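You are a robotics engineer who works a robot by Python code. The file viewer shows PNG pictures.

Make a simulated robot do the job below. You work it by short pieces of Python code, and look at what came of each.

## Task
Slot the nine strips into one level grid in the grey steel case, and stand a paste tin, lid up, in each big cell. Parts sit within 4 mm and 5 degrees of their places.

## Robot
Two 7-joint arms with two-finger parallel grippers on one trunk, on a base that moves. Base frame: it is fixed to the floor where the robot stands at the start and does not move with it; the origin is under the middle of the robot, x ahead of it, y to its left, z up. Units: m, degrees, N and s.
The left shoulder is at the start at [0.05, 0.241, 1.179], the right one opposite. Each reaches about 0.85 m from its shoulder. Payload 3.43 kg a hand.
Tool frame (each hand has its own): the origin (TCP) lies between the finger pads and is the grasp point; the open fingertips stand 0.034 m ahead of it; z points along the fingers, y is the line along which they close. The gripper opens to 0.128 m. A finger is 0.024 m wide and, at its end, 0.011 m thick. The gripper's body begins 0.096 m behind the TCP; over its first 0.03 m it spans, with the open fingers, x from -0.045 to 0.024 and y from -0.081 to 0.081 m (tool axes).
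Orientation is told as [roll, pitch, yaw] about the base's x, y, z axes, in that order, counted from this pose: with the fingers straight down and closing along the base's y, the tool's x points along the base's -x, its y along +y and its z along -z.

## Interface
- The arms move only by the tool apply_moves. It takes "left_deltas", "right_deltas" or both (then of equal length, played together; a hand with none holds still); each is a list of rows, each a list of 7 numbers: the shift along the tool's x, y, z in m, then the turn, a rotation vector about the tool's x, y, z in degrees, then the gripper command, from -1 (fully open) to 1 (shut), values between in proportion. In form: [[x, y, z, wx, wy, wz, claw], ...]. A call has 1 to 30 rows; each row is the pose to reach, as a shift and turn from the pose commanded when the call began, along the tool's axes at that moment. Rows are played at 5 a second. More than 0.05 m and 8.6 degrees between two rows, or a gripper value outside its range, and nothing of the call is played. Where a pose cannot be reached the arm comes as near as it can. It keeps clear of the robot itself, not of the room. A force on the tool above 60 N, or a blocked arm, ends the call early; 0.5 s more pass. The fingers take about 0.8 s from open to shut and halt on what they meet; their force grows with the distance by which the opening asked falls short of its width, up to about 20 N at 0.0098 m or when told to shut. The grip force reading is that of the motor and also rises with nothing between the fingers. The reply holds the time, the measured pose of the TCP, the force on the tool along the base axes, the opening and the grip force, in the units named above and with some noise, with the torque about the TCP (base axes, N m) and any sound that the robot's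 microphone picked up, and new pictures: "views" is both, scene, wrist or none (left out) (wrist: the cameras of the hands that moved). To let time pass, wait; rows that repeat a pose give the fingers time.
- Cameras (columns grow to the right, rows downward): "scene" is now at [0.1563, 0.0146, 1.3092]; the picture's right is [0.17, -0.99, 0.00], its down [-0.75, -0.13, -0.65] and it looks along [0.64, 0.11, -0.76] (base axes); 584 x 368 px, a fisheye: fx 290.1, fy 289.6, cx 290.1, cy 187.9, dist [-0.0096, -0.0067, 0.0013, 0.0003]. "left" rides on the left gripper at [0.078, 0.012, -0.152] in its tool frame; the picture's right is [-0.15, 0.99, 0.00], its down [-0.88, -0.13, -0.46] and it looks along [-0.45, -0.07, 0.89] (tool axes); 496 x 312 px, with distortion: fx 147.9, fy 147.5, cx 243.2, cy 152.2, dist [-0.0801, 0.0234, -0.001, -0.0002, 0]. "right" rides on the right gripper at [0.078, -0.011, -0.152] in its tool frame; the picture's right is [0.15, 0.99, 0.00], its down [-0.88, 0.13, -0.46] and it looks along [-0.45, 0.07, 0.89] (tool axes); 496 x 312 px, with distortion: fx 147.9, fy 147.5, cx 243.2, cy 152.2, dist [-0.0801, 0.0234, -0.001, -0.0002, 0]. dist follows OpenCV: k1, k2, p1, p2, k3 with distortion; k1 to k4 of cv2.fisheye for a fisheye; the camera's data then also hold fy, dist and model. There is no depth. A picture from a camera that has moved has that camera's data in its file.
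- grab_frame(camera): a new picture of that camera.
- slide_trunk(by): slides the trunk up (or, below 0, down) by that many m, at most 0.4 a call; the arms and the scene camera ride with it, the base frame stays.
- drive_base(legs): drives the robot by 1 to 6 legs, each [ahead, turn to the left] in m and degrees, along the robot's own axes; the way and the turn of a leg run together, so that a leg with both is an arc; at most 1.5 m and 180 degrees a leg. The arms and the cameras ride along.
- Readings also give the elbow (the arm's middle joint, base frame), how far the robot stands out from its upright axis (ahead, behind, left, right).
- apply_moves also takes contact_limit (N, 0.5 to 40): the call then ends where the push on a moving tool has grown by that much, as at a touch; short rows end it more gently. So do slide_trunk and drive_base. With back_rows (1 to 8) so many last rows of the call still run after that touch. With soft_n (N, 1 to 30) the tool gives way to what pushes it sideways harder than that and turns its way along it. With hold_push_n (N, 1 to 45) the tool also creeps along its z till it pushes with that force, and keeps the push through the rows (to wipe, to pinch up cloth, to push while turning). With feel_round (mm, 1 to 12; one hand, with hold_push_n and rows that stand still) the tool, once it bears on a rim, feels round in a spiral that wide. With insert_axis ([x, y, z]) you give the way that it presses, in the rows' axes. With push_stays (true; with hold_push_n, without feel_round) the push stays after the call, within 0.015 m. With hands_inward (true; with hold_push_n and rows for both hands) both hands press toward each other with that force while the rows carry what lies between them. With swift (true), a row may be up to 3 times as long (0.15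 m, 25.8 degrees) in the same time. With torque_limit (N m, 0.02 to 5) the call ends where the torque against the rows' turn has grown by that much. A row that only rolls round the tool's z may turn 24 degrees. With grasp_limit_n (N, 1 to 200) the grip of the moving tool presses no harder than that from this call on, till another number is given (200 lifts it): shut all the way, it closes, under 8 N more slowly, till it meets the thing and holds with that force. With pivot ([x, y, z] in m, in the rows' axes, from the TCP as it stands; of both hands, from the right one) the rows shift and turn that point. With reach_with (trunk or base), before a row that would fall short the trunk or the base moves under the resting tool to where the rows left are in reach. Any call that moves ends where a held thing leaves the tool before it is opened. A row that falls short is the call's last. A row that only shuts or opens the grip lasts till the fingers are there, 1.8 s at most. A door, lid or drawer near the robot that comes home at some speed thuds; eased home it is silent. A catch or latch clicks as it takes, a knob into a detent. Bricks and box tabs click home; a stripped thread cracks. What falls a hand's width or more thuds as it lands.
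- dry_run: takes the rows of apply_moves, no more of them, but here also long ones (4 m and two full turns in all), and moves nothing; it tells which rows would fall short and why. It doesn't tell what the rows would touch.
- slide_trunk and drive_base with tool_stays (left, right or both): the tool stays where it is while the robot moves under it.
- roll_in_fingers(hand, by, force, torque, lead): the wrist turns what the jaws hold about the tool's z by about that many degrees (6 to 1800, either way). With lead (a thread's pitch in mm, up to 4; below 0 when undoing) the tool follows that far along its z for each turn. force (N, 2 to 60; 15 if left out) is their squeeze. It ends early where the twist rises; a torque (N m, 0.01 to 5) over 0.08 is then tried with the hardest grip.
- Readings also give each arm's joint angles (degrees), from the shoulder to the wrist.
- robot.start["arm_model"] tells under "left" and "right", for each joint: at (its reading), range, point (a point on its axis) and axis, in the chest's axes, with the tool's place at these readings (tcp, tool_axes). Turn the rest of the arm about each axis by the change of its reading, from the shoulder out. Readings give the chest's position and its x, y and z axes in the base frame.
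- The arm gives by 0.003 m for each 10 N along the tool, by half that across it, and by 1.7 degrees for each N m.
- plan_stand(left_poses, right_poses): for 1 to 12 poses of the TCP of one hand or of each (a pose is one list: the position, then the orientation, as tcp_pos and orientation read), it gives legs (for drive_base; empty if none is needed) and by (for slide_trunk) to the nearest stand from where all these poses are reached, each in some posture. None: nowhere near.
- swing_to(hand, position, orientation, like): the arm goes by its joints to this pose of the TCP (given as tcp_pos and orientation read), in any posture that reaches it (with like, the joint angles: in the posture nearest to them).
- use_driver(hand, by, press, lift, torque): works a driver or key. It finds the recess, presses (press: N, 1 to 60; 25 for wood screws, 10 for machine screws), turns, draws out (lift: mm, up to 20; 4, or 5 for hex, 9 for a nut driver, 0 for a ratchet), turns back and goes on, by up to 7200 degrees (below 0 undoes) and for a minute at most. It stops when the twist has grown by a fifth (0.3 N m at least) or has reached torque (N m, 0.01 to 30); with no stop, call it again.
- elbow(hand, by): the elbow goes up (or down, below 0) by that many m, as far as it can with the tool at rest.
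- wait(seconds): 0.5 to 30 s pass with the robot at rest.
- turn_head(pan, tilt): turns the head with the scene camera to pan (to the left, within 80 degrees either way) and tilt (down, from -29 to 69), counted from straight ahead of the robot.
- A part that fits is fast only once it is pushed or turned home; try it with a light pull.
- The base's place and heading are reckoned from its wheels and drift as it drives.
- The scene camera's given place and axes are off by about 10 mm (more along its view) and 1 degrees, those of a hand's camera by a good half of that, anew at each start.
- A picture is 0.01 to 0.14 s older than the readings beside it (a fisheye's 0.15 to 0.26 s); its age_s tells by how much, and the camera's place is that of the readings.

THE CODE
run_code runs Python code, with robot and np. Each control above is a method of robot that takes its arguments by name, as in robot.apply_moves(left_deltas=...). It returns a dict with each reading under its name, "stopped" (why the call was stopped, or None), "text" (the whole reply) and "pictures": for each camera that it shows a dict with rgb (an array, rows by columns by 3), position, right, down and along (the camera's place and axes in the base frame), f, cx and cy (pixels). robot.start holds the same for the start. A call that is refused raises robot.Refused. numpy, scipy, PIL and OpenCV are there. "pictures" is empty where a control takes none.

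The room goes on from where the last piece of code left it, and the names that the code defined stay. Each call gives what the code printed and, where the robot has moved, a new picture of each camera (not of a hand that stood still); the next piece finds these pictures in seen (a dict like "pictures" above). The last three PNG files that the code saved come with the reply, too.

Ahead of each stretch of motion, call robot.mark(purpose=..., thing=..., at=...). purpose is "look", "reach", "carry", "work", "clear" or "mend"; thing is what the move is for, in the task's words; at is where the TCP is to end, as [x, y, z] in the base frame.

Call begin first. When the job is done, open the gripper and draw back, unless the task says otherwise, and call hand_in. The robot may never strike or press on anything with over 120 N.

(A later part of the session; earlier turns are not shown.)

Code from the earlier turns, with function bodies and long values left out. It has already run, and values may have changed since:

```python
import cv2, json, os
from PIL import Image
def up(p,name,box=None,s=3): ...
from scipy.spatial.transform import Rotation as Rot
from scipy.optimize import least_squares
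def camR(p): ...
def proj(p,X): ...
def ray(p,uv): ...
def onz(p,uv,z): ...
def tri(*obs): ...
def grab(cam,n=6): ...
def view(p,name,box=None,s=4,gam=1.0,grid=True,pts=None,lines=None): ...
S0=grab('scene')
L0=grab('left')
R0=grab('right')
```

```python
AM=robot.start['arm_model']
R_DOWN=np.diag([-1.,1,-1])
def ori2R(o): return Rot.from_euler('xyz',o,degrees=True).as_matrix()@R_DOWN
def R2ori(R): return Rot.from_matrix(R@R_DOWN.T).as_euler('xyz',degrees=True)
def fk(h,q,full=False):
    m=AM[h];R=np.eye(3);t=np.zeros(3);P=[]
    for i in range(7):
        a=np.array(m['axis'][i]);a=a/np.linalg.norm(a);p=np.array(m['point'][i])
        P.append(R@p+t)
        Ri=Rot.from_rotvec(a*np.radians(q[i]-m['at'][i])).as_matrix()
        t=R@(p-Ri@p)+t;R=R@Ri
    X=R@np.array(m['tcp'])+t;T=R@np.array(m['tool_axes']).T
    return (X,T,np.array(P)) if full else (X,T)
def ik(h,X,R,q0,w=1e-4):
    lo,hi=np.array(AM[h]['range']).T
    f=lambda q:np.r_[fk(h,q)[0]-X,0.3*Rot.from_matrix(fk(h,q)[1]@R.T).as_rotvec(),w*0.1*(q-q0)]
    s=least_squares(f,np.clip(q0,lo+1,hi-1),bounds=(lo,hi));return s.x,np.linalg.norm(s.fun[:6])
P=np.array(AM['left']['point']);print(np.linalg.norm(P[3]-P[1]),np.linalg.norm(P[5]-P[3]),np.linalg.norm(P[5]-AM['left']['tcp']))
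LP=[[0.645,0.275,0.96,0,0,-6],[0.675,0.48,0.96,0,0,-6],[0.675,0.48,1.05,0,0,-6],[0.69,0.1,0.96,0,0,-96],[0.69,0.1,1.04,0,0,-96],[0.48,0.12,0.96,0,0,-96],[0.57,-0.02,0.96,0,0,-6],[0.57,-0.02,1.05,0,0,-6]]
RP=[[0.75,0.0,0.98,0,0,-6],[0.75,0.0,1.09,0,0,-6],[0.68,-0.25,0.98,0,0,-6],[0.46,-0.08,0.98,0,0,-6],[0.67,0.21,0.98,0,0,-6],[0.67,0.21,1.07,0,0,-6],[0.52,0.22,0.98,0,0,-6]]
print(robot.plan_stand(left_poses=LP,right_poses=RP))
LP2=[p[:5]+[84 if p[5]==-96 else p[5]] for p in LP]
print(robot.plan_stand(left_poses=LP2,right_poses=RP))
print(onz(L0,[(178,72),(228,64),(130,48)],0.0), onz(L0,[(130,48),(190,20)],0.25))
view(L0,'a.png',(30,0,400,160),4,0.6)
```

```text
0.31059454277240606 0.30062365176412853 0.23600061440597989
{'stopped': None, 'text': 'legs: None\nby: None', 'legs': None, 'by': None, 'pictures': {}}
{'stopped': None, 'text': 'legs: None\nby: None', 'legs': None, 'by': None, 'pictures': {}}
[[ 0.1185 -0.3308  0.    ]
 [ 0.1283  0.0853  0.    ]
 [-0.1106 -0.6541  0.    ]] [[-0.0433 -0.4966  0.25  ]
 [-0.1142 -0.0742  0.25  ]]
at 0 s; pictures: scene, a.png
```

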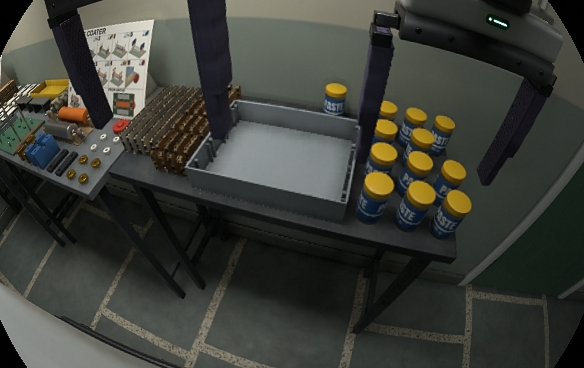

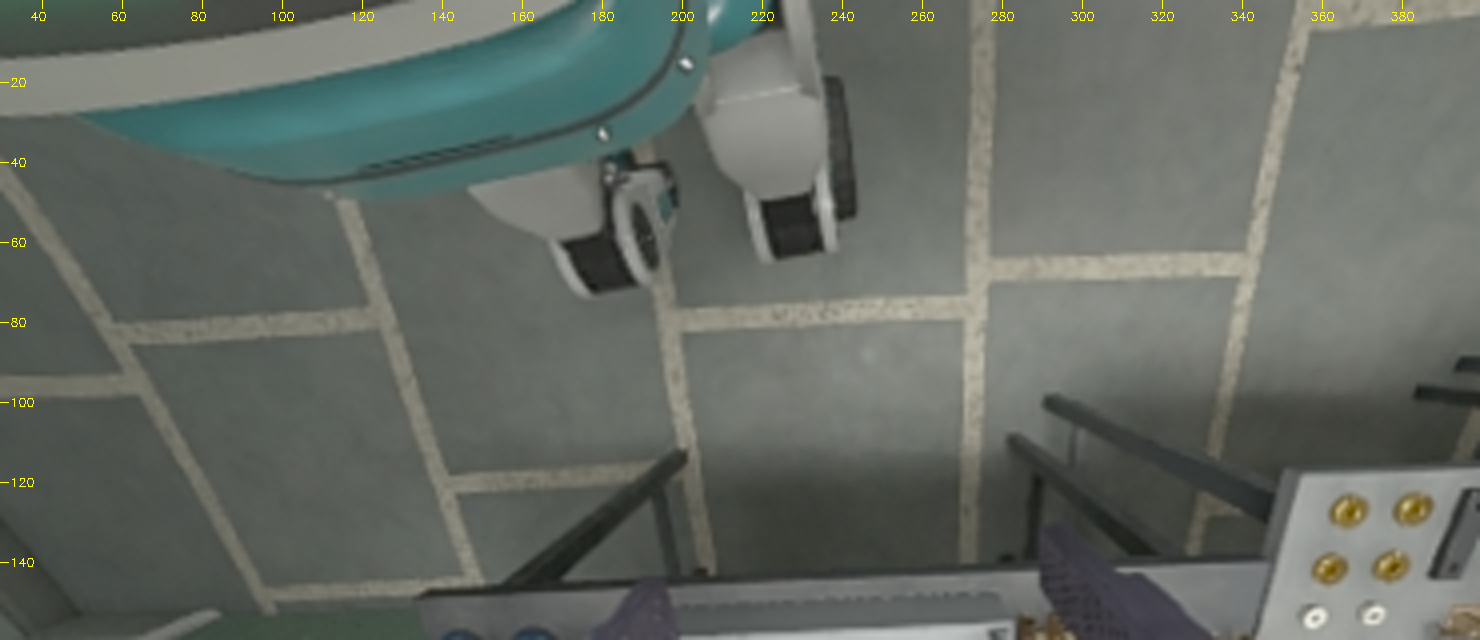

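```python
for nm,a,b in [('L',LP,None),('R',None,RP),('L1',LP[:3],None),('L2',LP[3:6],None),('L3',LP2[3:6],None),('R1',None,RP[:4]),('R2',None,RP[4:])]:
    kw={}
    if a: kw['left_poses']=a
    if b: kw['right_poses']=b
    print(nm,robot.plan_stand(**kw)['text'].replace('\n',' '))
RP3=RP+[[0.455,-0.22,0.98,0,0,-6]]
def chk(st,h,PP):
    Rz=Rot.from_euler('z',st[2],degrees=True).as_matrix();o=np.array([st[0],st[1],1.179+st[3]])
    for p in PP:
        X=Rz.T@(np.array(p[:3])-o);R=Rz.T@ori2R(p[3:])
        q,e=ik(h,X,R,np.array(AM[h]['at']))
        lo,hi=np.array(AM[h]['range']).T
        print(h,p,np.round(q),round(e,4),'margin',np.round(np.minimum(q-lo,hi-q).min()),'elbow',np.round(fk(h,q,True)[2][3]+[0,0,o[2]],2))
st=(0.165,0.09,2,0)
chk(st,'left',LP+LP2[3:6]);chk(st,'right',RP3)
```

```text
L legs: [[0.0, 26.6], [0.1677, 0.0], [0.0, -41.6]] by: 0.0
R legs: [[0.0, 53.1], [0.375, 0.0], [0.0, -53.1]] by: 0.0
L1 legs: [[0.225, 0.0]] by: 0.0
L2 legs: [[0.225, 0.0]] by: 0.0
L3 legs: [[0.225, 0.0]] by: 0.0
R1 legs: [[0.0, 53.1], [0.375, 0.0], [0.0, -53.1]] by: 0.0
R2 legs: [[0.0, 45.0], [0.3182, 0.0], [0.0, -45.0]] by: 0.0
left [0.645, 0.275, 0.96, 0, 0, -6] [ 105.   35. -107.   95.  101.  -81.   49.] 0.0 margin 34.0 elbow [0.31 0.41 1.24]
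left [0.675, 0.48, 0.96, 0, 0, -6] [ 105.   54. -111.   81.  100.  -84.   17.] 0.0 margin 31.0 elbow [0.24 0.48 1.23]
left [0.675, 0.48, 1.05, 0, 0, -6] [ 113.   52. -107.   77.  103.  -95.   15.] 0.0 margin 20.0 elbow [0.24 0.47 1.26]
left [0.69, 0.1, 0.96, 0, 0, -96] [  99.    3. -102.   65.  103.  -84.  -38.] 0.0 margin 26.0 elbow [0.36 0.24 1.22]
left [0.69, 0.1, 1.04, 0, 0, -96] [106.   3. -98.  61. 107. -92. -40.] 0.0 margin 23.0 elbow [0.35 0.24 1.26]
left [0.48, 0.12, 0.96, 0, 0, -96] [103.  17. -99. 118.  99. -80.   1.] 0.0 margin 26.0 elbow [0.34 0.31 1.25]
left [0.57, -0.02, 0.96, 0, 0, -6] [ 105.  -11. -104.   76.  109.  -78.   74.] 0.0 margin 12.0 elbow [0.34 0.17 1.25]
left [0.57, -0.02, 1.05, 0, 0, -6] [114. -10. -99.  72. 117. -86.  71.] 0.0 margin 13.0 elbow [0.33 0.17 1.3 ]
left [0.69, 0.1, 0.96, 0, 0, 84] [ 106.    1. -113.   65.  114.  -77.  139.] 0.0 margin 24.0 elbow [0.35 0.23 1.25]
left [0.69, 0.1, 1.04, 0, 0, 84] [ 113.    1. -111.   61.  120.  -85.  137.] 0.0 margin 24.0 elbow [0.34 0.23 1.29]
left [0.48, 0.12, 0.96, 0, 0, 84] [ 129.    8. -121.  118.  118.  -54.  172.] 0.0 margin 0.0 elbow [0.3  0.27 1.36]
right [0.75, 0.0, 0.98, 0, 0, -6] [  91.   15.  -84.   60.  -92.   96. -128.] 0.0 margin 19.0 elbow [ 0.35 -0.3   1.19]
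right [0.75, 0.0, 1.09, 0, 0, -6] [ 101.   12.  -81.   52.  -88.  106. -131.] 0.0 margin 9.0 elbow [ 0.35 -0.28  1.24]
right [0.68, -0.25, 0.98, 0, 0, -6] [  87.   57.  -79.   87.  -92.   98. -142.] 0.0 margin 17.0 elbow [ 0.24 -0.49  1.17]
right [0.46, -0.08, 0.98, 0, 0, -6] [ 84.  52. -75. 139. -84. 100. -85.] 0.0 margin 5.0 elbow [ 0.25 -0.47  1.16]
right [0.67, 0.21, 0.98, 0, 0, -6] [  93.  -13.  -86.   48.  -90.   94. -111.] 0.0 margin 10.0 elbow [ 0.35 -0.15  1.19]
right [0.67, 0.21, 1.07, 0, 0, -6] [ 102.  -16.  -82.   40.  -86.  102. -114.] 0.0 margin 7.0 elbow [ 0.33 -0.13  1.24]
right [0.52, 0.22, 0.98, 0, 0, -6] [ 91.  -7. -84.  86. -89.  95. -79.] 0.0 margin 16.0 elbow [ 0.35 -0.18  1.19]
right [0.455, -0.22, 0.98, 0, 0, -6] [  89.   87.  -79.  140.  -83.   96. -118.] 0.0 margin 4.0 elbow [ 0.09 -0.55  1.18]
at 0 s; pictures: scene
```

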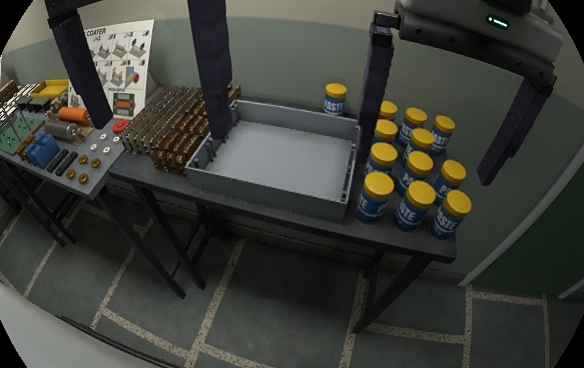

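```python
ST=robot.start
def delta(X0,R0,X,R):
    return list(R0.T@(np.array(X)-X0))+list(np.degrees(Rot.from_matrix(R0.T@R).as_rotvec()))
def dry(h,poses,g=-1):
    X0=np.array(ST[h+'_tcp_pos']);R0=ori2R(ST[h+'_orientation'])
    rows=[[float(v) for v in delta(X0,R0,p[:3],ori2R(p[3:]))]+[g] for p in poses]
    return robot.dry_run(**{h+'_deltas':rows})['text']
def rel(st,p):
    Rz=Rot.from_euler('z',st[2],degrees=True).as_matrix()
    return list(Rz.T@(np.array(p[:3])-[st[0],st[1],0]))+[p[3],p[4],p[5]-st[2]]
for h,PP in (('left',LP),('right',RP3)):
    for p in PP: print(h,p,dry(h,[rel(st,p)]).replace('\n',' '))
```

```text
left [0.645, 0.275, 0.96, 0, 0, -6] every row is in reach
left [0.675, 0.48, 0.96, 0, 0, -6] every row is in reach
left [0.675, 0.48, 1.05, 0, 0, -6] every row is in reach
left [0.69, 0.1, 0.96, 0, 0, -96] every row is in reach
left [0.69, 0.1, 1.04, 0, 0, -96] every row is in reach
left [0.48, 0.12, 0.96, 0, 0, -96] every row is in reach
left [0.57, -0.02, 0.96, 0, 0, -6] left hand would fall short: row 1 (row 1: the arm would meet the other arm; short by 0.198 m and 4.0 degrees; no clear posture reaches the last pose from here; it does with the tool turned by [-9.0, 12.0, 0.0] degrees about the base axes; with reach_with the robot looks for a place from which the rows are in reach)
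left [0.57, -0.02, 1.05, 0, 0, -6] left hand would fall short: row 1 (row 1: the arm would meet the other arm; short by 0.153 m and 3.0 degrees; no clear posture reaches the last pose from here; it does with the tool turned by [-18.0, 24.0, 0.0] degrees about the base axes; with reach_with the robot looks for a place from which the rows are in reach)
right [0.75, 0.0, 0.98, 0, 0, -6] every row is in reach
right [0.75, 0.0, 1.09, 0, 0, -6] every row is in reach
right [0.68, -0.25, 0.98, 0, 0, -6] every row is in reach
right [0.46, -0.08, 0.98, 0, 0, -6] every row is in reach
right [0.67, 0.21, 0.98, 0, 0, -6] every row is in reach
right [0.67, 0.21, 1.07, 0, 0, -6] every row is in reach
right [0.52, 0.22, 0.98, 0, 0, -6] right hand would fall short: row 1 (row 1: the arm would meet the other arm; short by 0.067 m and 2.0 degrees; no clear posture reaches the last pose from here; it does with the base 0.1 m ahead and 0.0 to the left; it does with the tool turned by [-9.0, 12.0, 0.0] degrees about the base axes; with reach_with the robot looks for a place from which the rows are in reach)
right [0.455, -0.22, 0.98, 0, 0, -6] every row is in reach
at 0 s; pictures: scene
```

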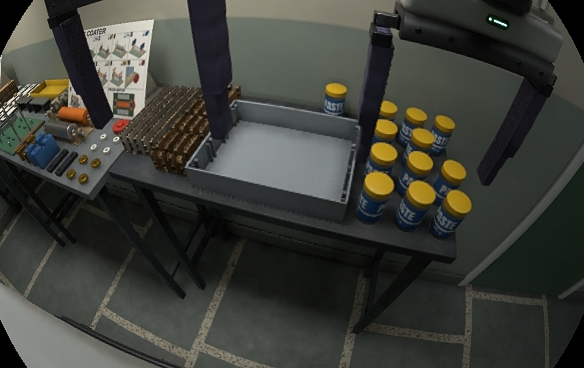

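```python
robot.mark(purpose="reach",thing="the strips and the grey steel case",at=[0.485,0.28,1.19])
ST=robot.drive_base(legs=[[0.02,33],[0.15,0],[0.02,-31]])
print(ST['text'])
```

```text
time: 4.9
left_tcp_pos: [0.488, 0.2829, 1.1889]
left_orientation: [-0.1, 0.0, 1.5]
left_force: [-0.5, -0.5, 0.1]
left_wrist_torque: [-0.01, 0.0, -0.04]
left_gripper_width: 0.1282
left_grip_force: 0.0
left_joint angles: [132.2, 45.2, -90.8, 111.7, 129.4, -104.9, 71.7]
left_elbow: [0.3793, 0.5467, 1.3356]
right_tcp_pos: [0.5308, 0.0204, 1.1507]
right_orientation: [0.1, 0.1, 1.5]
right_force: [-1.0, 0.7, -0.4]
right_wrist_torque: [0.01, 0.04, 0.01]
right_gripper_width: 0.1278
right_grip_force: 0.1
right_joint angles: [103.7, 24.3, -66.2, 104.0, -69.1, 114.5, -93.0]
right_elbow: [0.5042, -0.2507, 1.2543]
trunk travel left (down, up): [-0.35, 0.051]
robot x, y, heading: [0.1674, 0.0962, 1.6]
stands out: [0.409, 0.28, 0.506, 0.417]
chest position: [0.1661, 0.0947, 1.1781]
chest axes: [[0.9997, 0.0261, -0.0001], [-0.0261, 0.9997, -0.0001], [0.0001, 0.0001, 1.0]]
head pan, tilt: [9.6, 49.2]
at 5 s; pictures: scene, right, left
```

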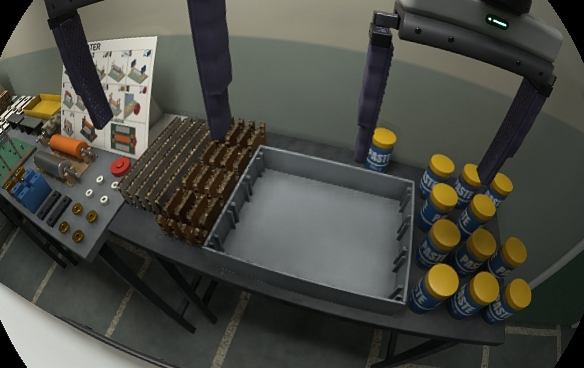

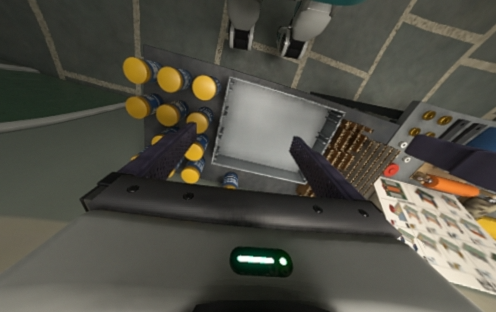

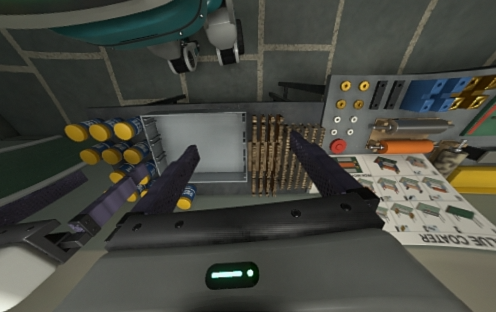

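```python
def state(n=6):
    return robot.grab_frame(camera='scene')
print(robot.grab_frame(camera='scene').keys())
S1=grab('scene',8);L1=grab('left',8);R1=grab('right',8)
for p in (S1,L1,R1): print({a:b for a,b in p.items() if a in('position','right','down','along')})
view(S1,'a.png',(190,130,430,325),6,0.7)
view(L1,'b.png',(130,100,340,210),7,0.8)
view(R1,'c.png',(190,60,410,220),7,0.8)
```

```text
dict_keys(['stopped', 'text', 'taken', 'pictures'])
{'position': array([0.3219, 0.1131, 1.3091]), 'right': array([ 0.1927, -0.9812,  0.0001]), 'down': array([-0.7433, -0.146 , -0.6529]), 'along': array([ 0.6406,  0.1258, -0.7575])}
{'position': array([0.4097, 0.2924, 1.3393]), 'right': array([ 0.1209,  0.9927, -0.0013]), 'down': array([ 0.8842, -0.1071,  0.4547]), 'along': array([ 0.4511, -0.0561, -0.8906])}
{'position': array([0.4546, 0.007 , 1.3029]), 'right': array([-0.1713,  0.9852,  0.0005]), 'down': array([0.8772, 0.1523, 0.4552]), 'along': array([ 0.4484,  0.0784, -0.8904])}
at 5 s; pictures: a.png, b.png, c.png
```

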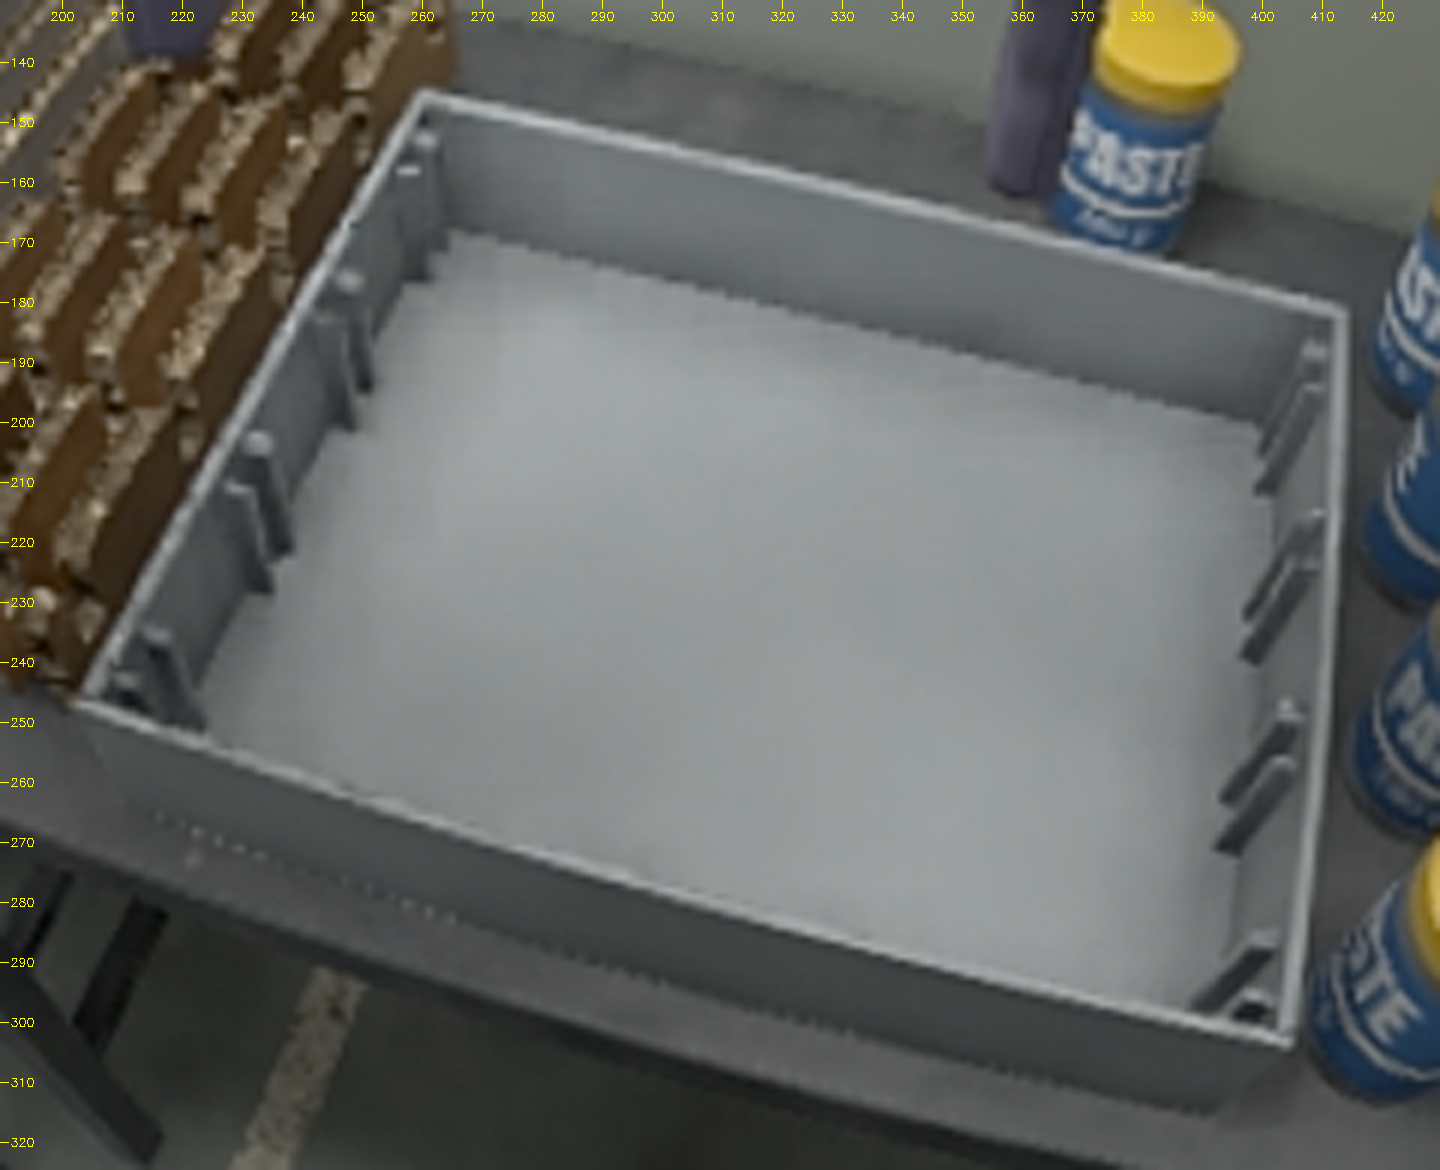

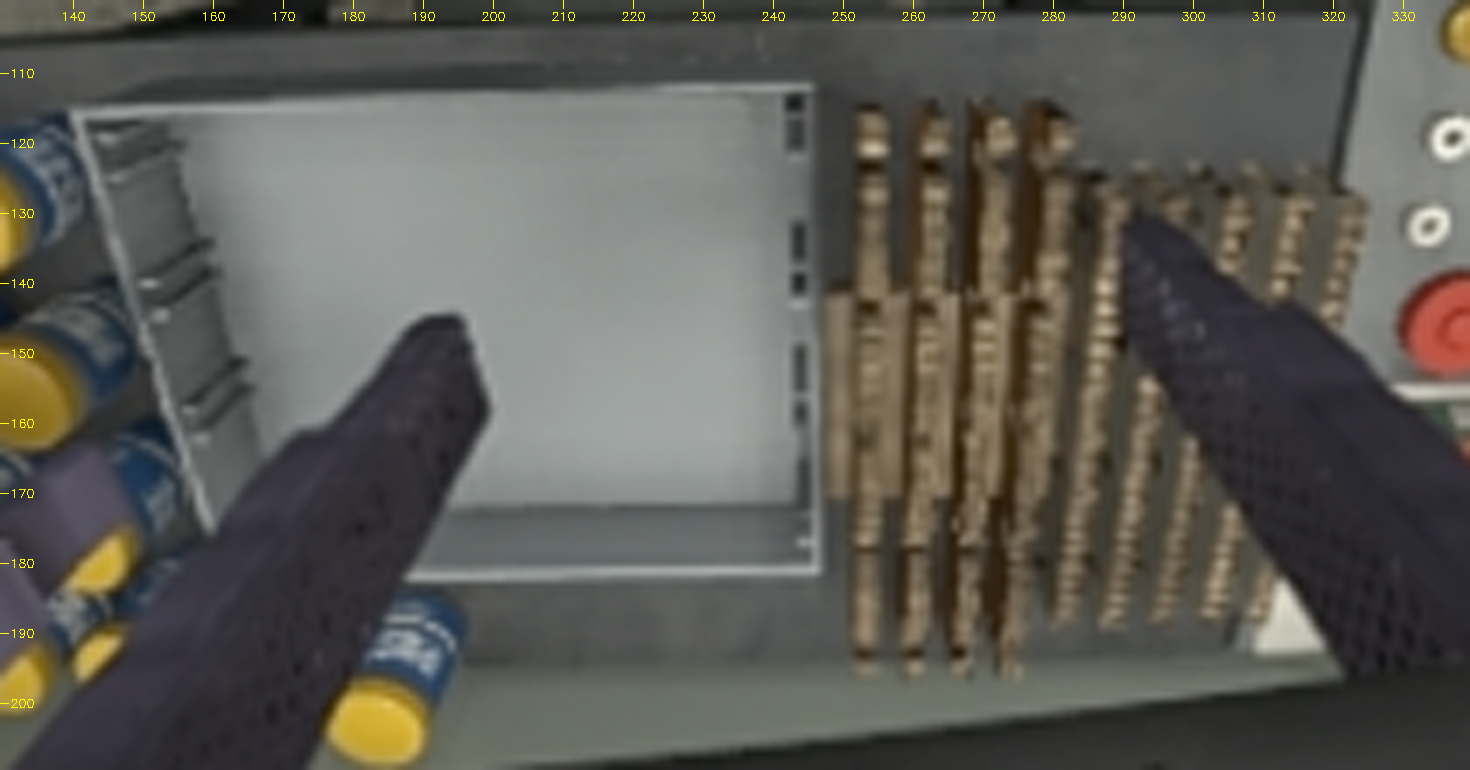

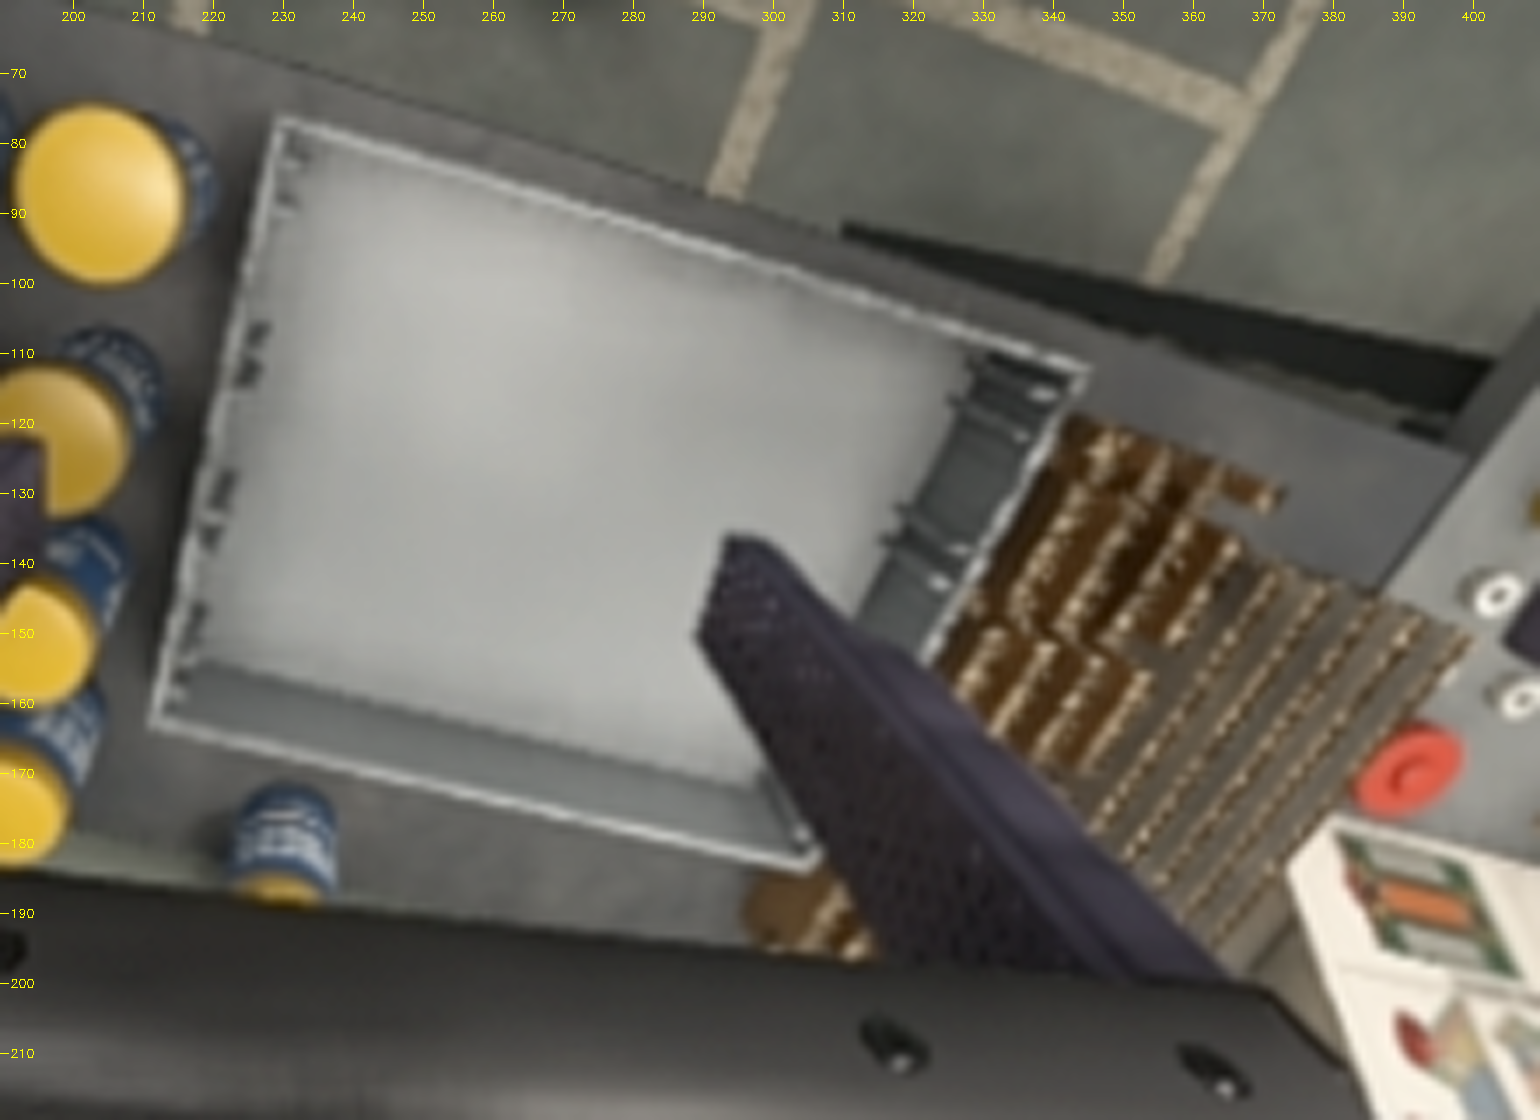

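```python
def grab(cam,n=8):
    ps=[robot.grab_frame(camera=cam)['pictures'][cam] for i in range(n)]
    p=dict(ps[-1]);p['rgbf']=np.mean([q['rgb'].astype(np.float32) for q in ps],0)
    p['rgb']=np.clip(p['rgbf']+.5,0,255).astype(np.uint8)
    p['sd']=(np.std([q['position'] for q in ps],0),np.std([q['along'] for q in ps],0))
    for k in('position','right','down','along'): p[k]=np.mean([q[k] for q in ps],0)
    U,_,Vt=np.linalg.svd(camR(p));p['right'],p['down'],p['along']=U@Vt
    p['cam']=cam
    return p
S1=grab('scene',10);L1=grab('left',10);R1=grab('right',10)
for p in (S1,L1,R1): print(p['position'],p['sd'])
print(robot.grab_frame(camera='left')['text'])
view(L1,'a.png',(160,110,340,220),8,0.5)
view(S1,'b.png',(60,90,280,260),7,0.55)
view(S1,'c.png',(340,110,550,330),6,0.55)
```

```text
[0.3219 0.1131 1.3091] (array([0., 0., 0.]), array([0., 0., 0.]))
[0.4097 0.2924 1.3393] (array([0., 0., 0.]), array([0., 0., 0.]))
[0.4546 0.007  1.3029] (array([0., 0., 0.]), array([0., 0., 0.]))
taken
at 5 s; pictures: a.png, b.png, c.png
```

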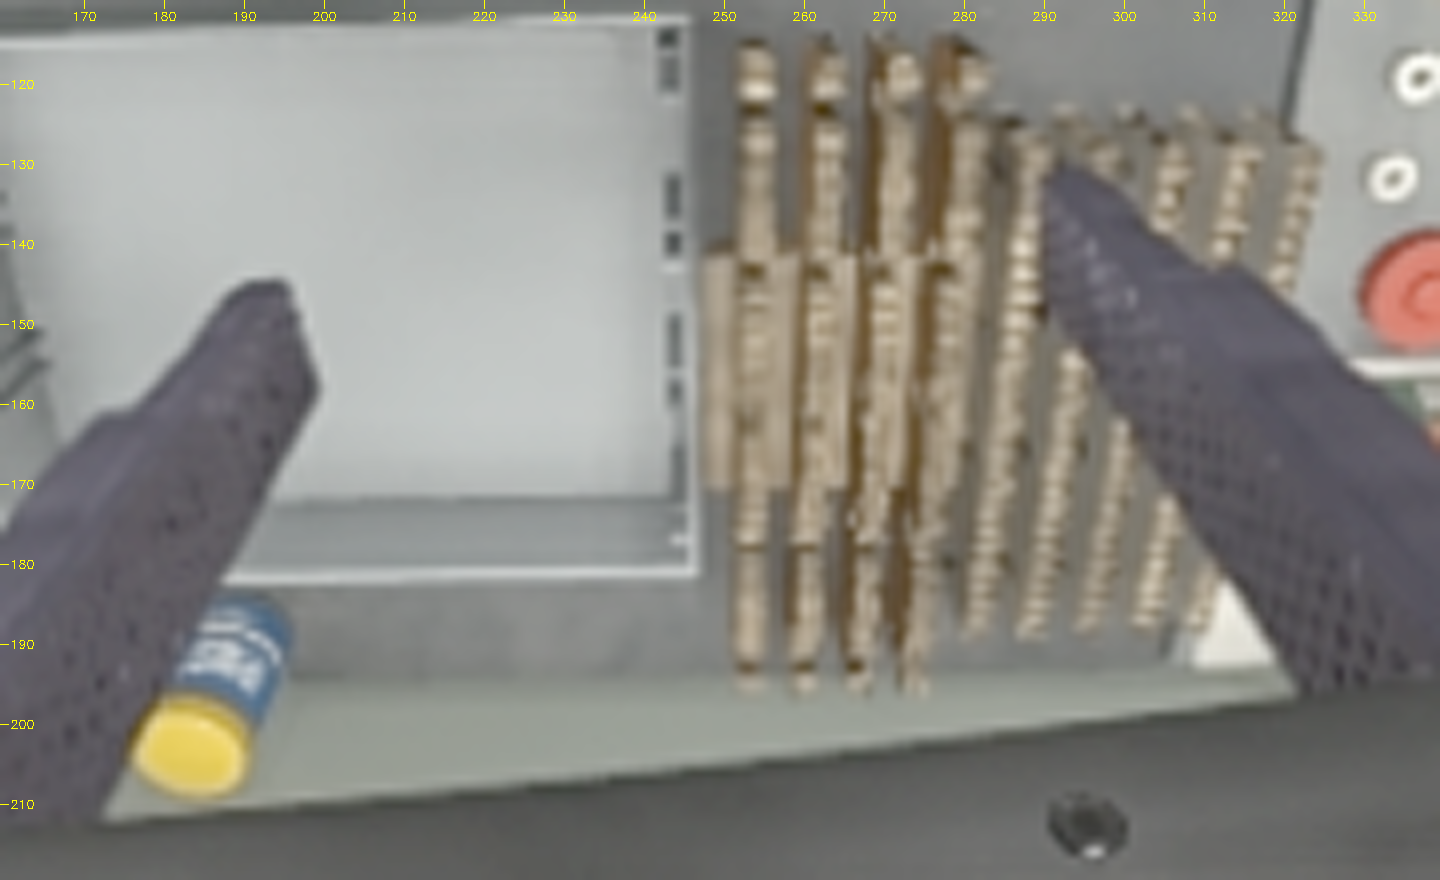

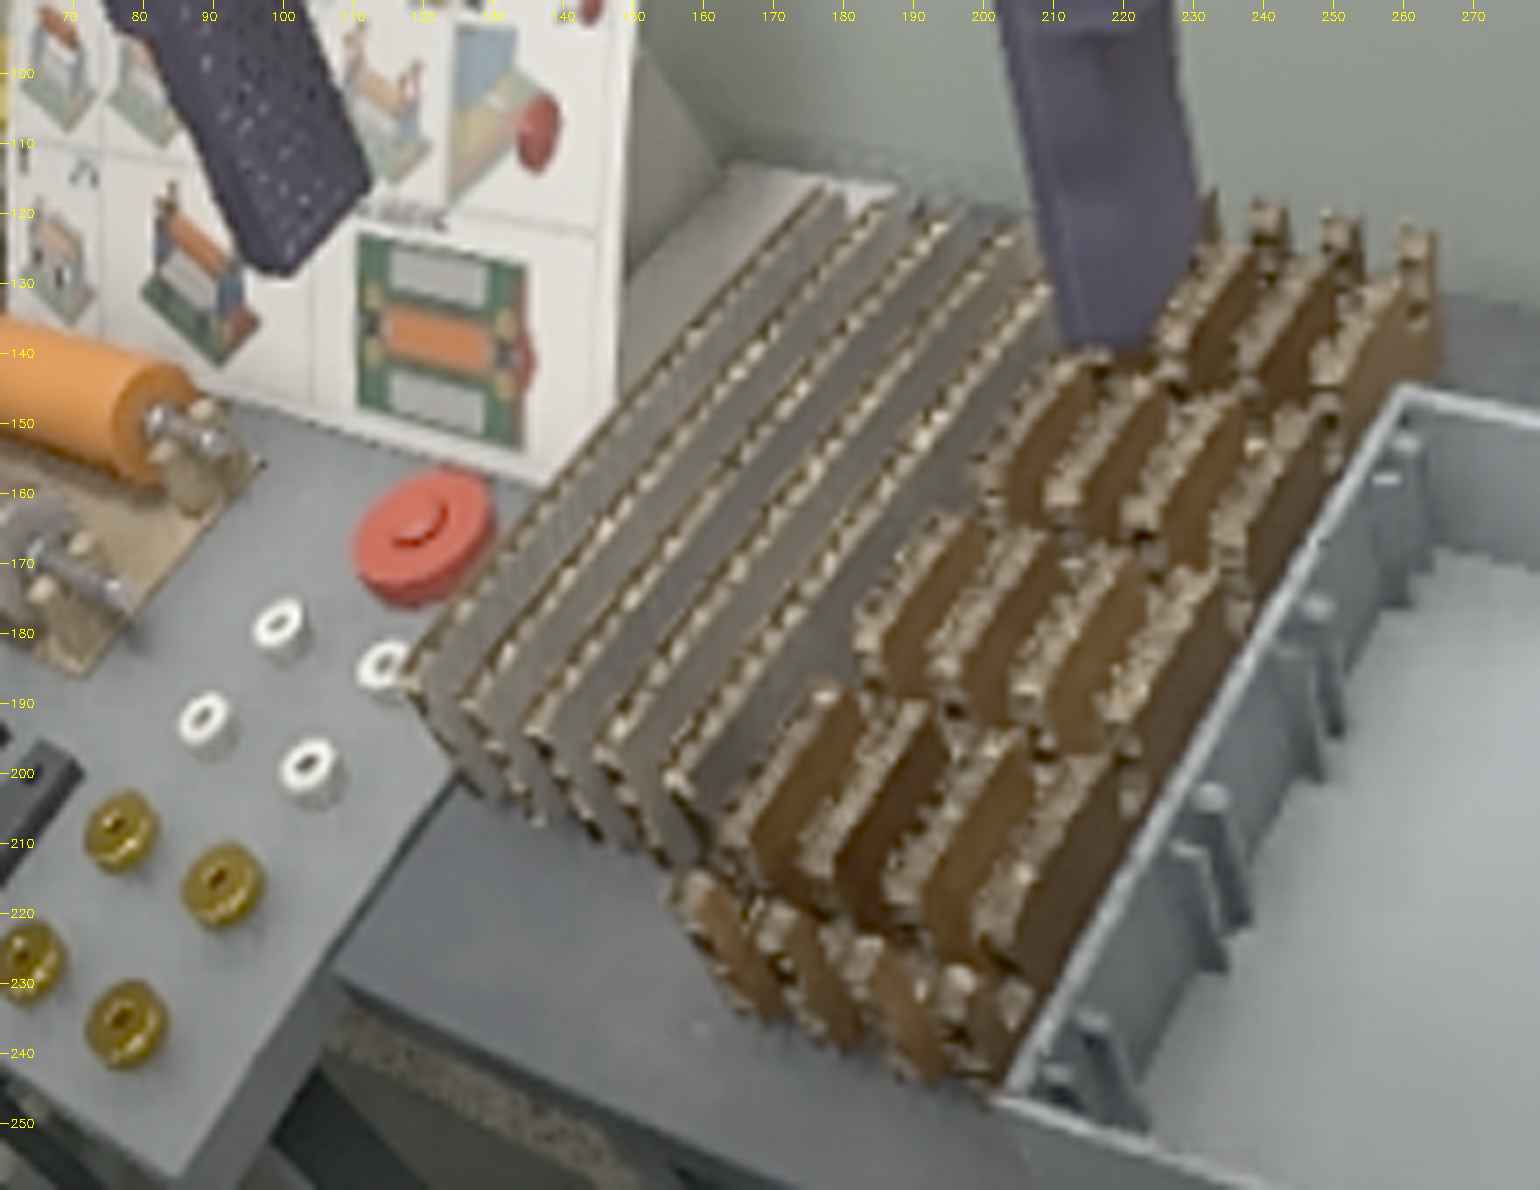

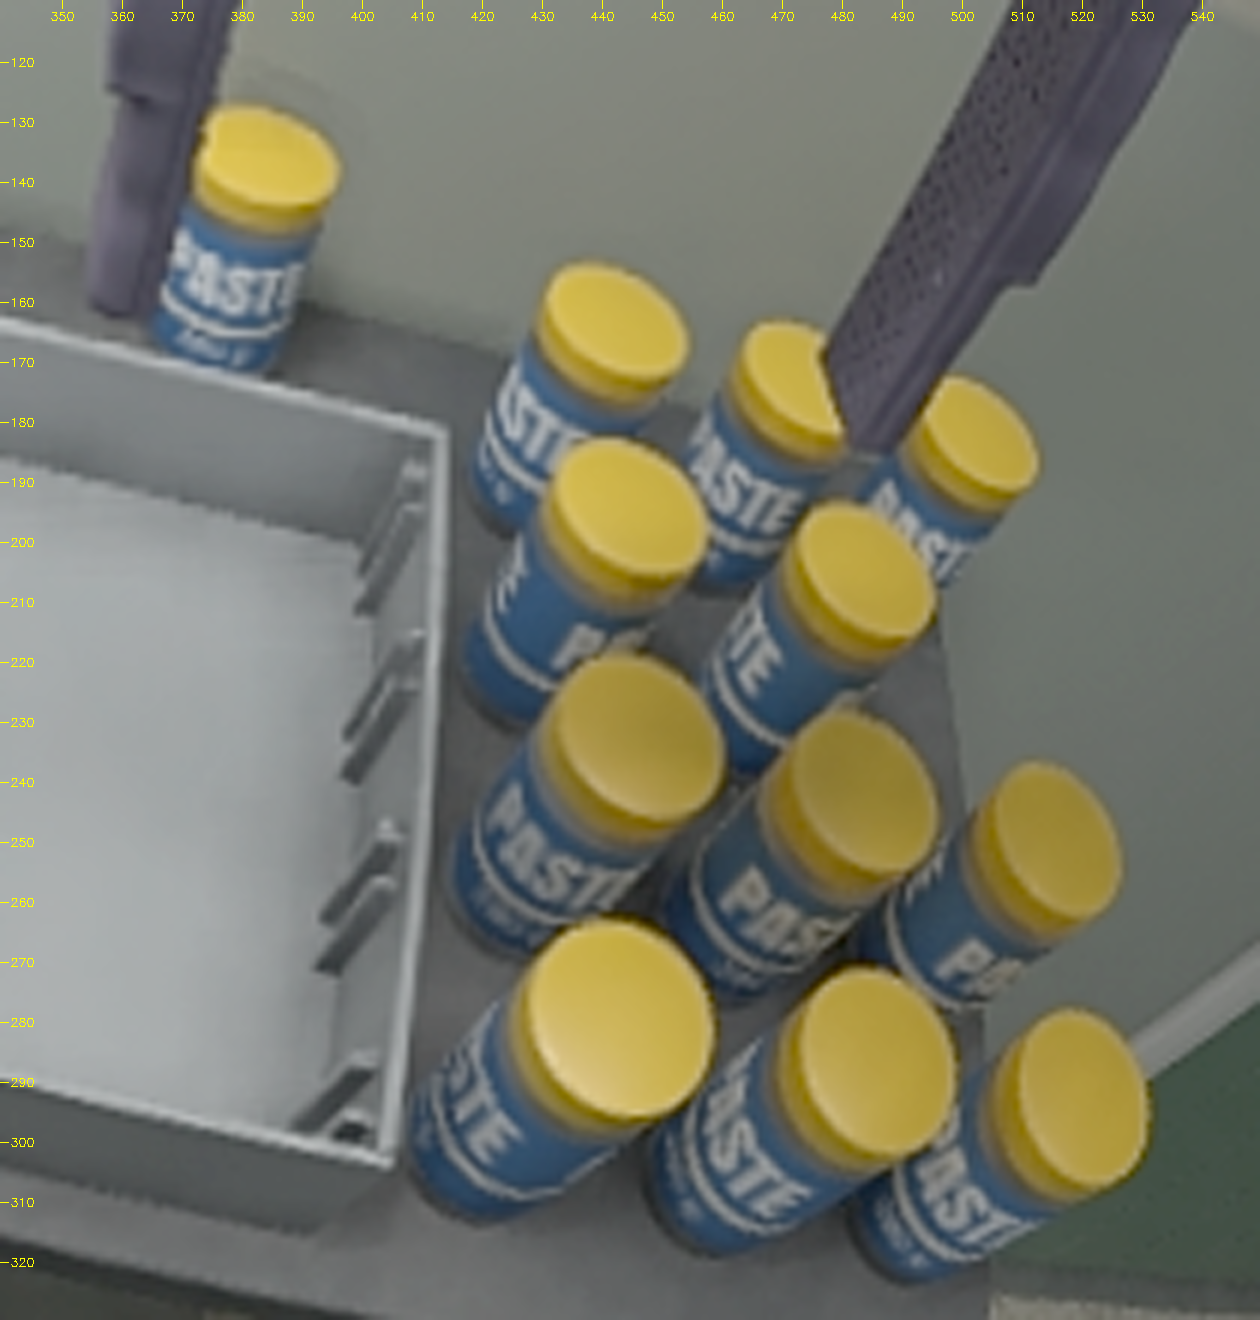

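```python
for p,c in((S0,'scene'),(L0,'left'),(R0,'right')): p['cam']=c;p['rgbf']=p['rgb'].astype(np.float32);p['stand']=0
V={'S0':S0,'L0':L0,'R0':R0,'S1':S1,'L1':L1,'R1':R1}
# nominal mounts (tool frame) from the start data
MOUNT={'left':(np.array([0.078,0.012,-0.152]),None),'right':(np.array([0.078,-0.011,-0.152]),None)}
for h,ps,sts in(('left',(L0,L1),(robot.start,ST)),('right',(R0,R1),(robot.start,ST))):
    for p,s in zip(ps,sts):
        R=ori2R(s[h+'_orientation']);print(h,R.T@(p['position']-s[h+'_tcp_pos']),(camR(p)@R).ravel())
print(robot.start['text'])
```

```text
left [ 0.0775  0.0114 -0.1513] [-0.1465  0.9892  0.0004 -0.8803 -0.1301 -0.4562 -0.4513 -0.0673  0.8899]
left [ 0.078   0.0113 -0.1504] [-0.1468  0.9892 -0.0004 -0.8811 -0.131  -0.4544 -0.4496 -0.0663  0.8908]
right [ 0.0781 -0.0108 -0.1527] [ 0.1451  0.9895 -0.0012 -0.8817  0.1287 -0.4539 -0.449   0.067   0.8911]
right [ 0.0768 -0.0111 -0.1521] [ 0.1455  0.9894  0.0015 -0.8802  0.1301 -0.4565 -0.4519  0.0651  0.8897]
time: 0.0
left_tcp_pos: [0.3276, 0.1791, 1.1895]
left_orientation: [0.0, 0.1, 0.0]
left_force: [0.7, 0.6, -0.1]
left_wrist_torque: [0.0, 0.02, 0.01]
left_gripper_width: 0.1282
left_grip_force: 0.0
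left_joint angles: [132.3, 45.1, -90.9, 111.6, 129.5, -104.9, 71.7]
left_elbow: [0.2219, 0.4445, 1.336]
right_tcp_pos: [0.3634, -0.0833, 1.1495]
right_orientation: [0.1, -0.1, 0.1]
right_force: [-0.6, -0.5, 0.0]
right_wrist_torque: [0.0, -0.01, 0.02]
right_gripper_width: 0.1278
right_grip_force: 0.0
right_joint angles: [103.7, 24.4, -66.2, 104.1, -69.0, 114.4, -93.0]
right_elbow: [0.3316, -0.3495, 1.2538]
trunk travel left (down, up): [-0.35, 0.051]
robot x, y, heading: [-0.0016, -0.0002, -0.2]
stands out: [0.408, 0.28, 0.505, 0.417]
chest position: [-0.0005, -0.0006, 1.1792]
chest axes: [[1.0, 0.0, 0.0], [0.0, 1.0, 0.0], [0.0, 0.0, 1.0]]
head pan, tilt: [9.6, 49.2]
at 5 s; pictures: none, as the robot has not moved
```

```python
def Rz(a): return Rot.from_euler('z',a,degrees=True).as_matrix()
class Par:
    def __init__(s): s.v={};s.prior={}
    def add(s,k,v,sig=None,mu=None):
        s.v[k]=np.atleast_1d(np.array(v,float))
        if sig is not None: s.prior[k]=(s.v[k].copy() if mu is None else np.array(mu,float),np.array(sig,float))
G=Par()
G.add('scene',np.zeros(6),[.007,.007,.012,.8,.8,.8]);G.add('left',np.zeros(6),[.004,.004,.007,.5,.5,.5]);G.add('right',np.zeros(6),[.004,.004,.007,.5,.5,.5])
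G.add('base0',np.zeros(3),[.01,.01,1])
G.add('case',[0.58,0.11,-6,0.228,0.296,0.945],[1,1,100,1,1,1])
def cor(p,v=None):
    v=v or G.v;d=v[p['cam']];R=camR(p)
    pos=p['position']+R.T@d[:3];R=Rot.from_rotvec(np.radians(d[3:])).as_matrix().T@R
    if p.get('stand',1)==0:
        b=v['base0'];Z=Rz(b[2]);pos=Z@pos+[b[0],b[1],0];R=R@Z.T
    q=dict(p);q['position']=pos;q['right'],q['down'],q['along']=R;return q
def C2W(X,v=None):
    c=(v or G.v)['case'];return np.array(X,float)@Rz(c[2]).T+[c[0],c[1],0]
def W2C(X,v=None):
    c=(v or G.v)['case'];return (np.array(X,float)-[c[0],c[1],0])@Rz(c[2])
def corner(k,v):
    c=v['case'];return C2W([(-1 if k[0]=='N' else 1)*c[3]/2,(1 if k[1]=='L' else -1)*c[4]/2,c[5]],v)
def solve(resf,keys,loss='soft_l1',fs=1.5):
    sz=[len(G.v[k]) for k in keys];ix=np.r_[0,np.cumsum(sz)]
    def un(x):
        v=dict(G.v)
        for i,k in enumerate(keys): v[k]=x[ix[i]:ix[i+1]]
        return v
    def f(x):
        v=un(x);r=resf(v)
        if loss: r=np.sign(r)*fs*np.sqrt(2*(np.sqrt(1+(r/fs)**2)-1))
        return np.concatenate([r]+[np.atleast_1d((v[k]-G.prior[k][0])/G.prior[k][1]) for k in keys if k in G.prior])
    x0=np.concatenate([G.v[k] for k in keys])
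    s=least_squares(f,x0,x_scale='jac',max_nfev=30)
    G.v=un(s.x);sd=np.sqrt(np.diag(np.linalg.pinv(s.jac.T@s.jac)))
    G.sd={k:sd[ix[i]:ix[i+1]] for i,k in enumerate(keys)}
    return s
PO=[]
for vn,d in {'S1':dict(NL=(203.5,246.5),FL=(260,145.5),FR=(413.5,181.5),NR=(404.5,303.3)),'L1':dict(NL=(245.3,112),FL=(246.3,181.3),NR=(140.3,116.2)),
 'R1':dict(NL=(344.7,112.3),FL=(305,183.3),FR=(211.5,162.6),NR=(229.3,76.8)),'S0':dict(NL=(186,166.5),FL=(234.5,99.8),NR=(346.3,202)),'L0':dict(NL=(283,155)),'R0':dict(NR=(257.5,145),NL=(352,166))}.items():
    for k,uv in d.items(): PO.append((vn,(lambda v,k=k:corner(k,v)),uv,0.6,k))
TU={'S1':[(443,279),(484.5,286.5),(519.5,292.5),(446,232.5),(483,242),(515,250),(444.5,194.5),(484,205.3),None,(442,163.2),None,(502,182),(384.5,135.2)],
 'S0':[(379,183),(421.3,191.7),(458.5,200.7),(383.8,151),(420.3,160.2),(454,169.2),(386,126.3),(423,135.2),None,None,(416.2,113.7),(444.7,121.6),(335.7,88)],
 'R0':[(238.8,158),(210.2,152.5),None,(231,182),(206.5,176.7),(181.5,171.5)],
 'R1':[(203.7,87.3)]}
G.add('tinz',[0.975],[1])
for i,uv in enumerate(TU['S1']):
    uv=uv or TU['S0'][i]
    if uv is None: continue
    G.add('t%d'%i,onz(S1 if TU['S1'][i] else S0,uv,0.975)[0,:2],[1,1])
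for vn,l in TU.items():
    for i,uv in enumerate(l):
        if uv: PO.append((vn,(lambda v,i=i:np.r_[v['t%d'%i],v['tinz']]),uv,0.5,'t%d'%i))
def respts(v,PO=PO):
    cs={};out=[]
    for vn,f,uv,sg,nm in PO:
        if vn not in cs: cs[vn]=cor(V[vn],v)
        out.append((proj(cs[vn],f(v))[0]-uv)/sg)
    return np.concatenate(out)
s=solve(respts,list(G.v))
for k in G.v: print(k,G.v[k],G.sd[k])
r=respts(G.v).reshape(-1,2);print([(o[0],o[4],np.round(a*o[3],1).tolist()) for o,a in zip(PO,r)])
```

```text
scene [-0.0025  0.0044 -0.0014 -0.8002 -0.1456 -1.0794] [0.0037 0.0041 0.0049 0.2186 0.3268 0.3086]
left [-0.001  -0.0018 -0.0038  0.3457 -0.2835 -0.0489] [0.0037 0.0033 0.0049 0.3969 0.4152 0.3515]
right [-0.0005  0.0034  0.0033 -0.1229 -0.3183  0.339 ] [0.0037 0.0033 0.0048 0.3702 0.3473 0.3341]
base0 [ 0.003   0.0049 -0.2971] [0.0037 0.0027 0.16  ]
case [ 0.5978  0.1176 -5.5107  0.2434  0.3124  0.9181] [0.0056 0.0034 0.3554 0.0055 0.0068 0.0098]
tinz [0.9468] [0.0093]
t0 [ 0.4925 -0.077 ] [0.0043 0.0055]
t1 [ 0.4864 -0.1544] [0.0044 0.007 ]
t2 [ 0.4791 -0.23  ] [0.0046 0.0087]
t3 [ 0.5767 -0.0894] [0.0055 0.0059]
t4 [ 0.5682 -0.1635] [0.0055 0.0073]
t5 [ 0.5602 -0.2374] [0.0056 0.0089]
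t6 [ 0.6584 -0.0981] [0.007  0.0062]
t7 [ 0.6503 -0.1833] [0.007  0.0079]
t9 [ 0.7405 -0.105 ] [0.0087 0.0066]
t10 [ 0.7324 -0.1802] [0.009  0.0081]
t11 [ 0.7246 -0.2534] [0.0087 0.0097]
t12 [0.7916 0.0163] [0.0097 0.0047]
[('S1', 'NL', [0.2, 0.0]), ('S1', 'FL', [0.1, -0.3]), ('S1', 'FR', [0.3, 0.0]), ('S1', 'NR', [-0.5, -0.8]), ('L1', 'NL', [0.0, 0.1]), ('L1', 'FL', [0.4, -0.2]), ('L1', 'NR', [-0.2, -0.1]), ('R1', 'NL', [0.2, -0.2]), ('R1', 'FL', [0.2, -0.3]), ('R1', 'FR', [0.3, -0.1]), ('R1', 'NR', [-0.1, -0.4]), ('S0', 'NL', [-0.5, 0.2]), ('S0', 'FL', [0.2, -0.2]), ('S0', 'NR', [0.3, 0.9]), ('L0', 'NL', [-0.2, 0.0]), ('R0', 'NR', [0.2, 0.9]), ('R0', 'NL', [-0.7, 0.3]), ('S1', 't0', [-0.2, 0.3]), ('S1', 't1', [0.4, 0.1]), ('S1', 't2', [-0.1, -0.1]), ('S1', 't3', [-0.0, -0.3]), ('S1', 't4', [0.2, -0.1]), ('S1', 't5', [0.2, 0.0]), ('S1', 't6', [0.5, -0.1]), ('S1', 't7', [-0.1, -0.2]), ('S1', 't9', [-0.0, 0.0]), ('S1', 't11', [0.3, 0.1]), ('S1', 't12', [-0.4, 0.2]), ('S0', 't0', [0.1, -0.2]), ('S0', 't1', [-0.3, 0.1]), ('S0', 't2', [0.1, 0.1]), ('S0', 't3', [0.0, 0.1]), ('S0', 't4', [-0.2, 0.0]), ('S0', 't5', [-0.2, -0.0]), ('S0', 't6', [-0.5, 0.1]), ('S0', 't7', [0.1, 0.3]), ('S0', 't10', [-0.0, 0.0]), ('S0', 't11', [-0.3, -0.2]), ('S0', 't12', [0.5, -0.2]), ('R0', 't0', [-0.4, 0.1]), ('R0', 't1', [0.1, 0.3]), ('R0', 't3', [0.0, -0.3]), ('R0', 't4', [-0.1, -0.1]), ('R0', 't5', [-0.1, 0.0]), ('R1', 't0', [0.1, 0.1])]
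at 5 s; pictures: none, as the robot has not moved
```

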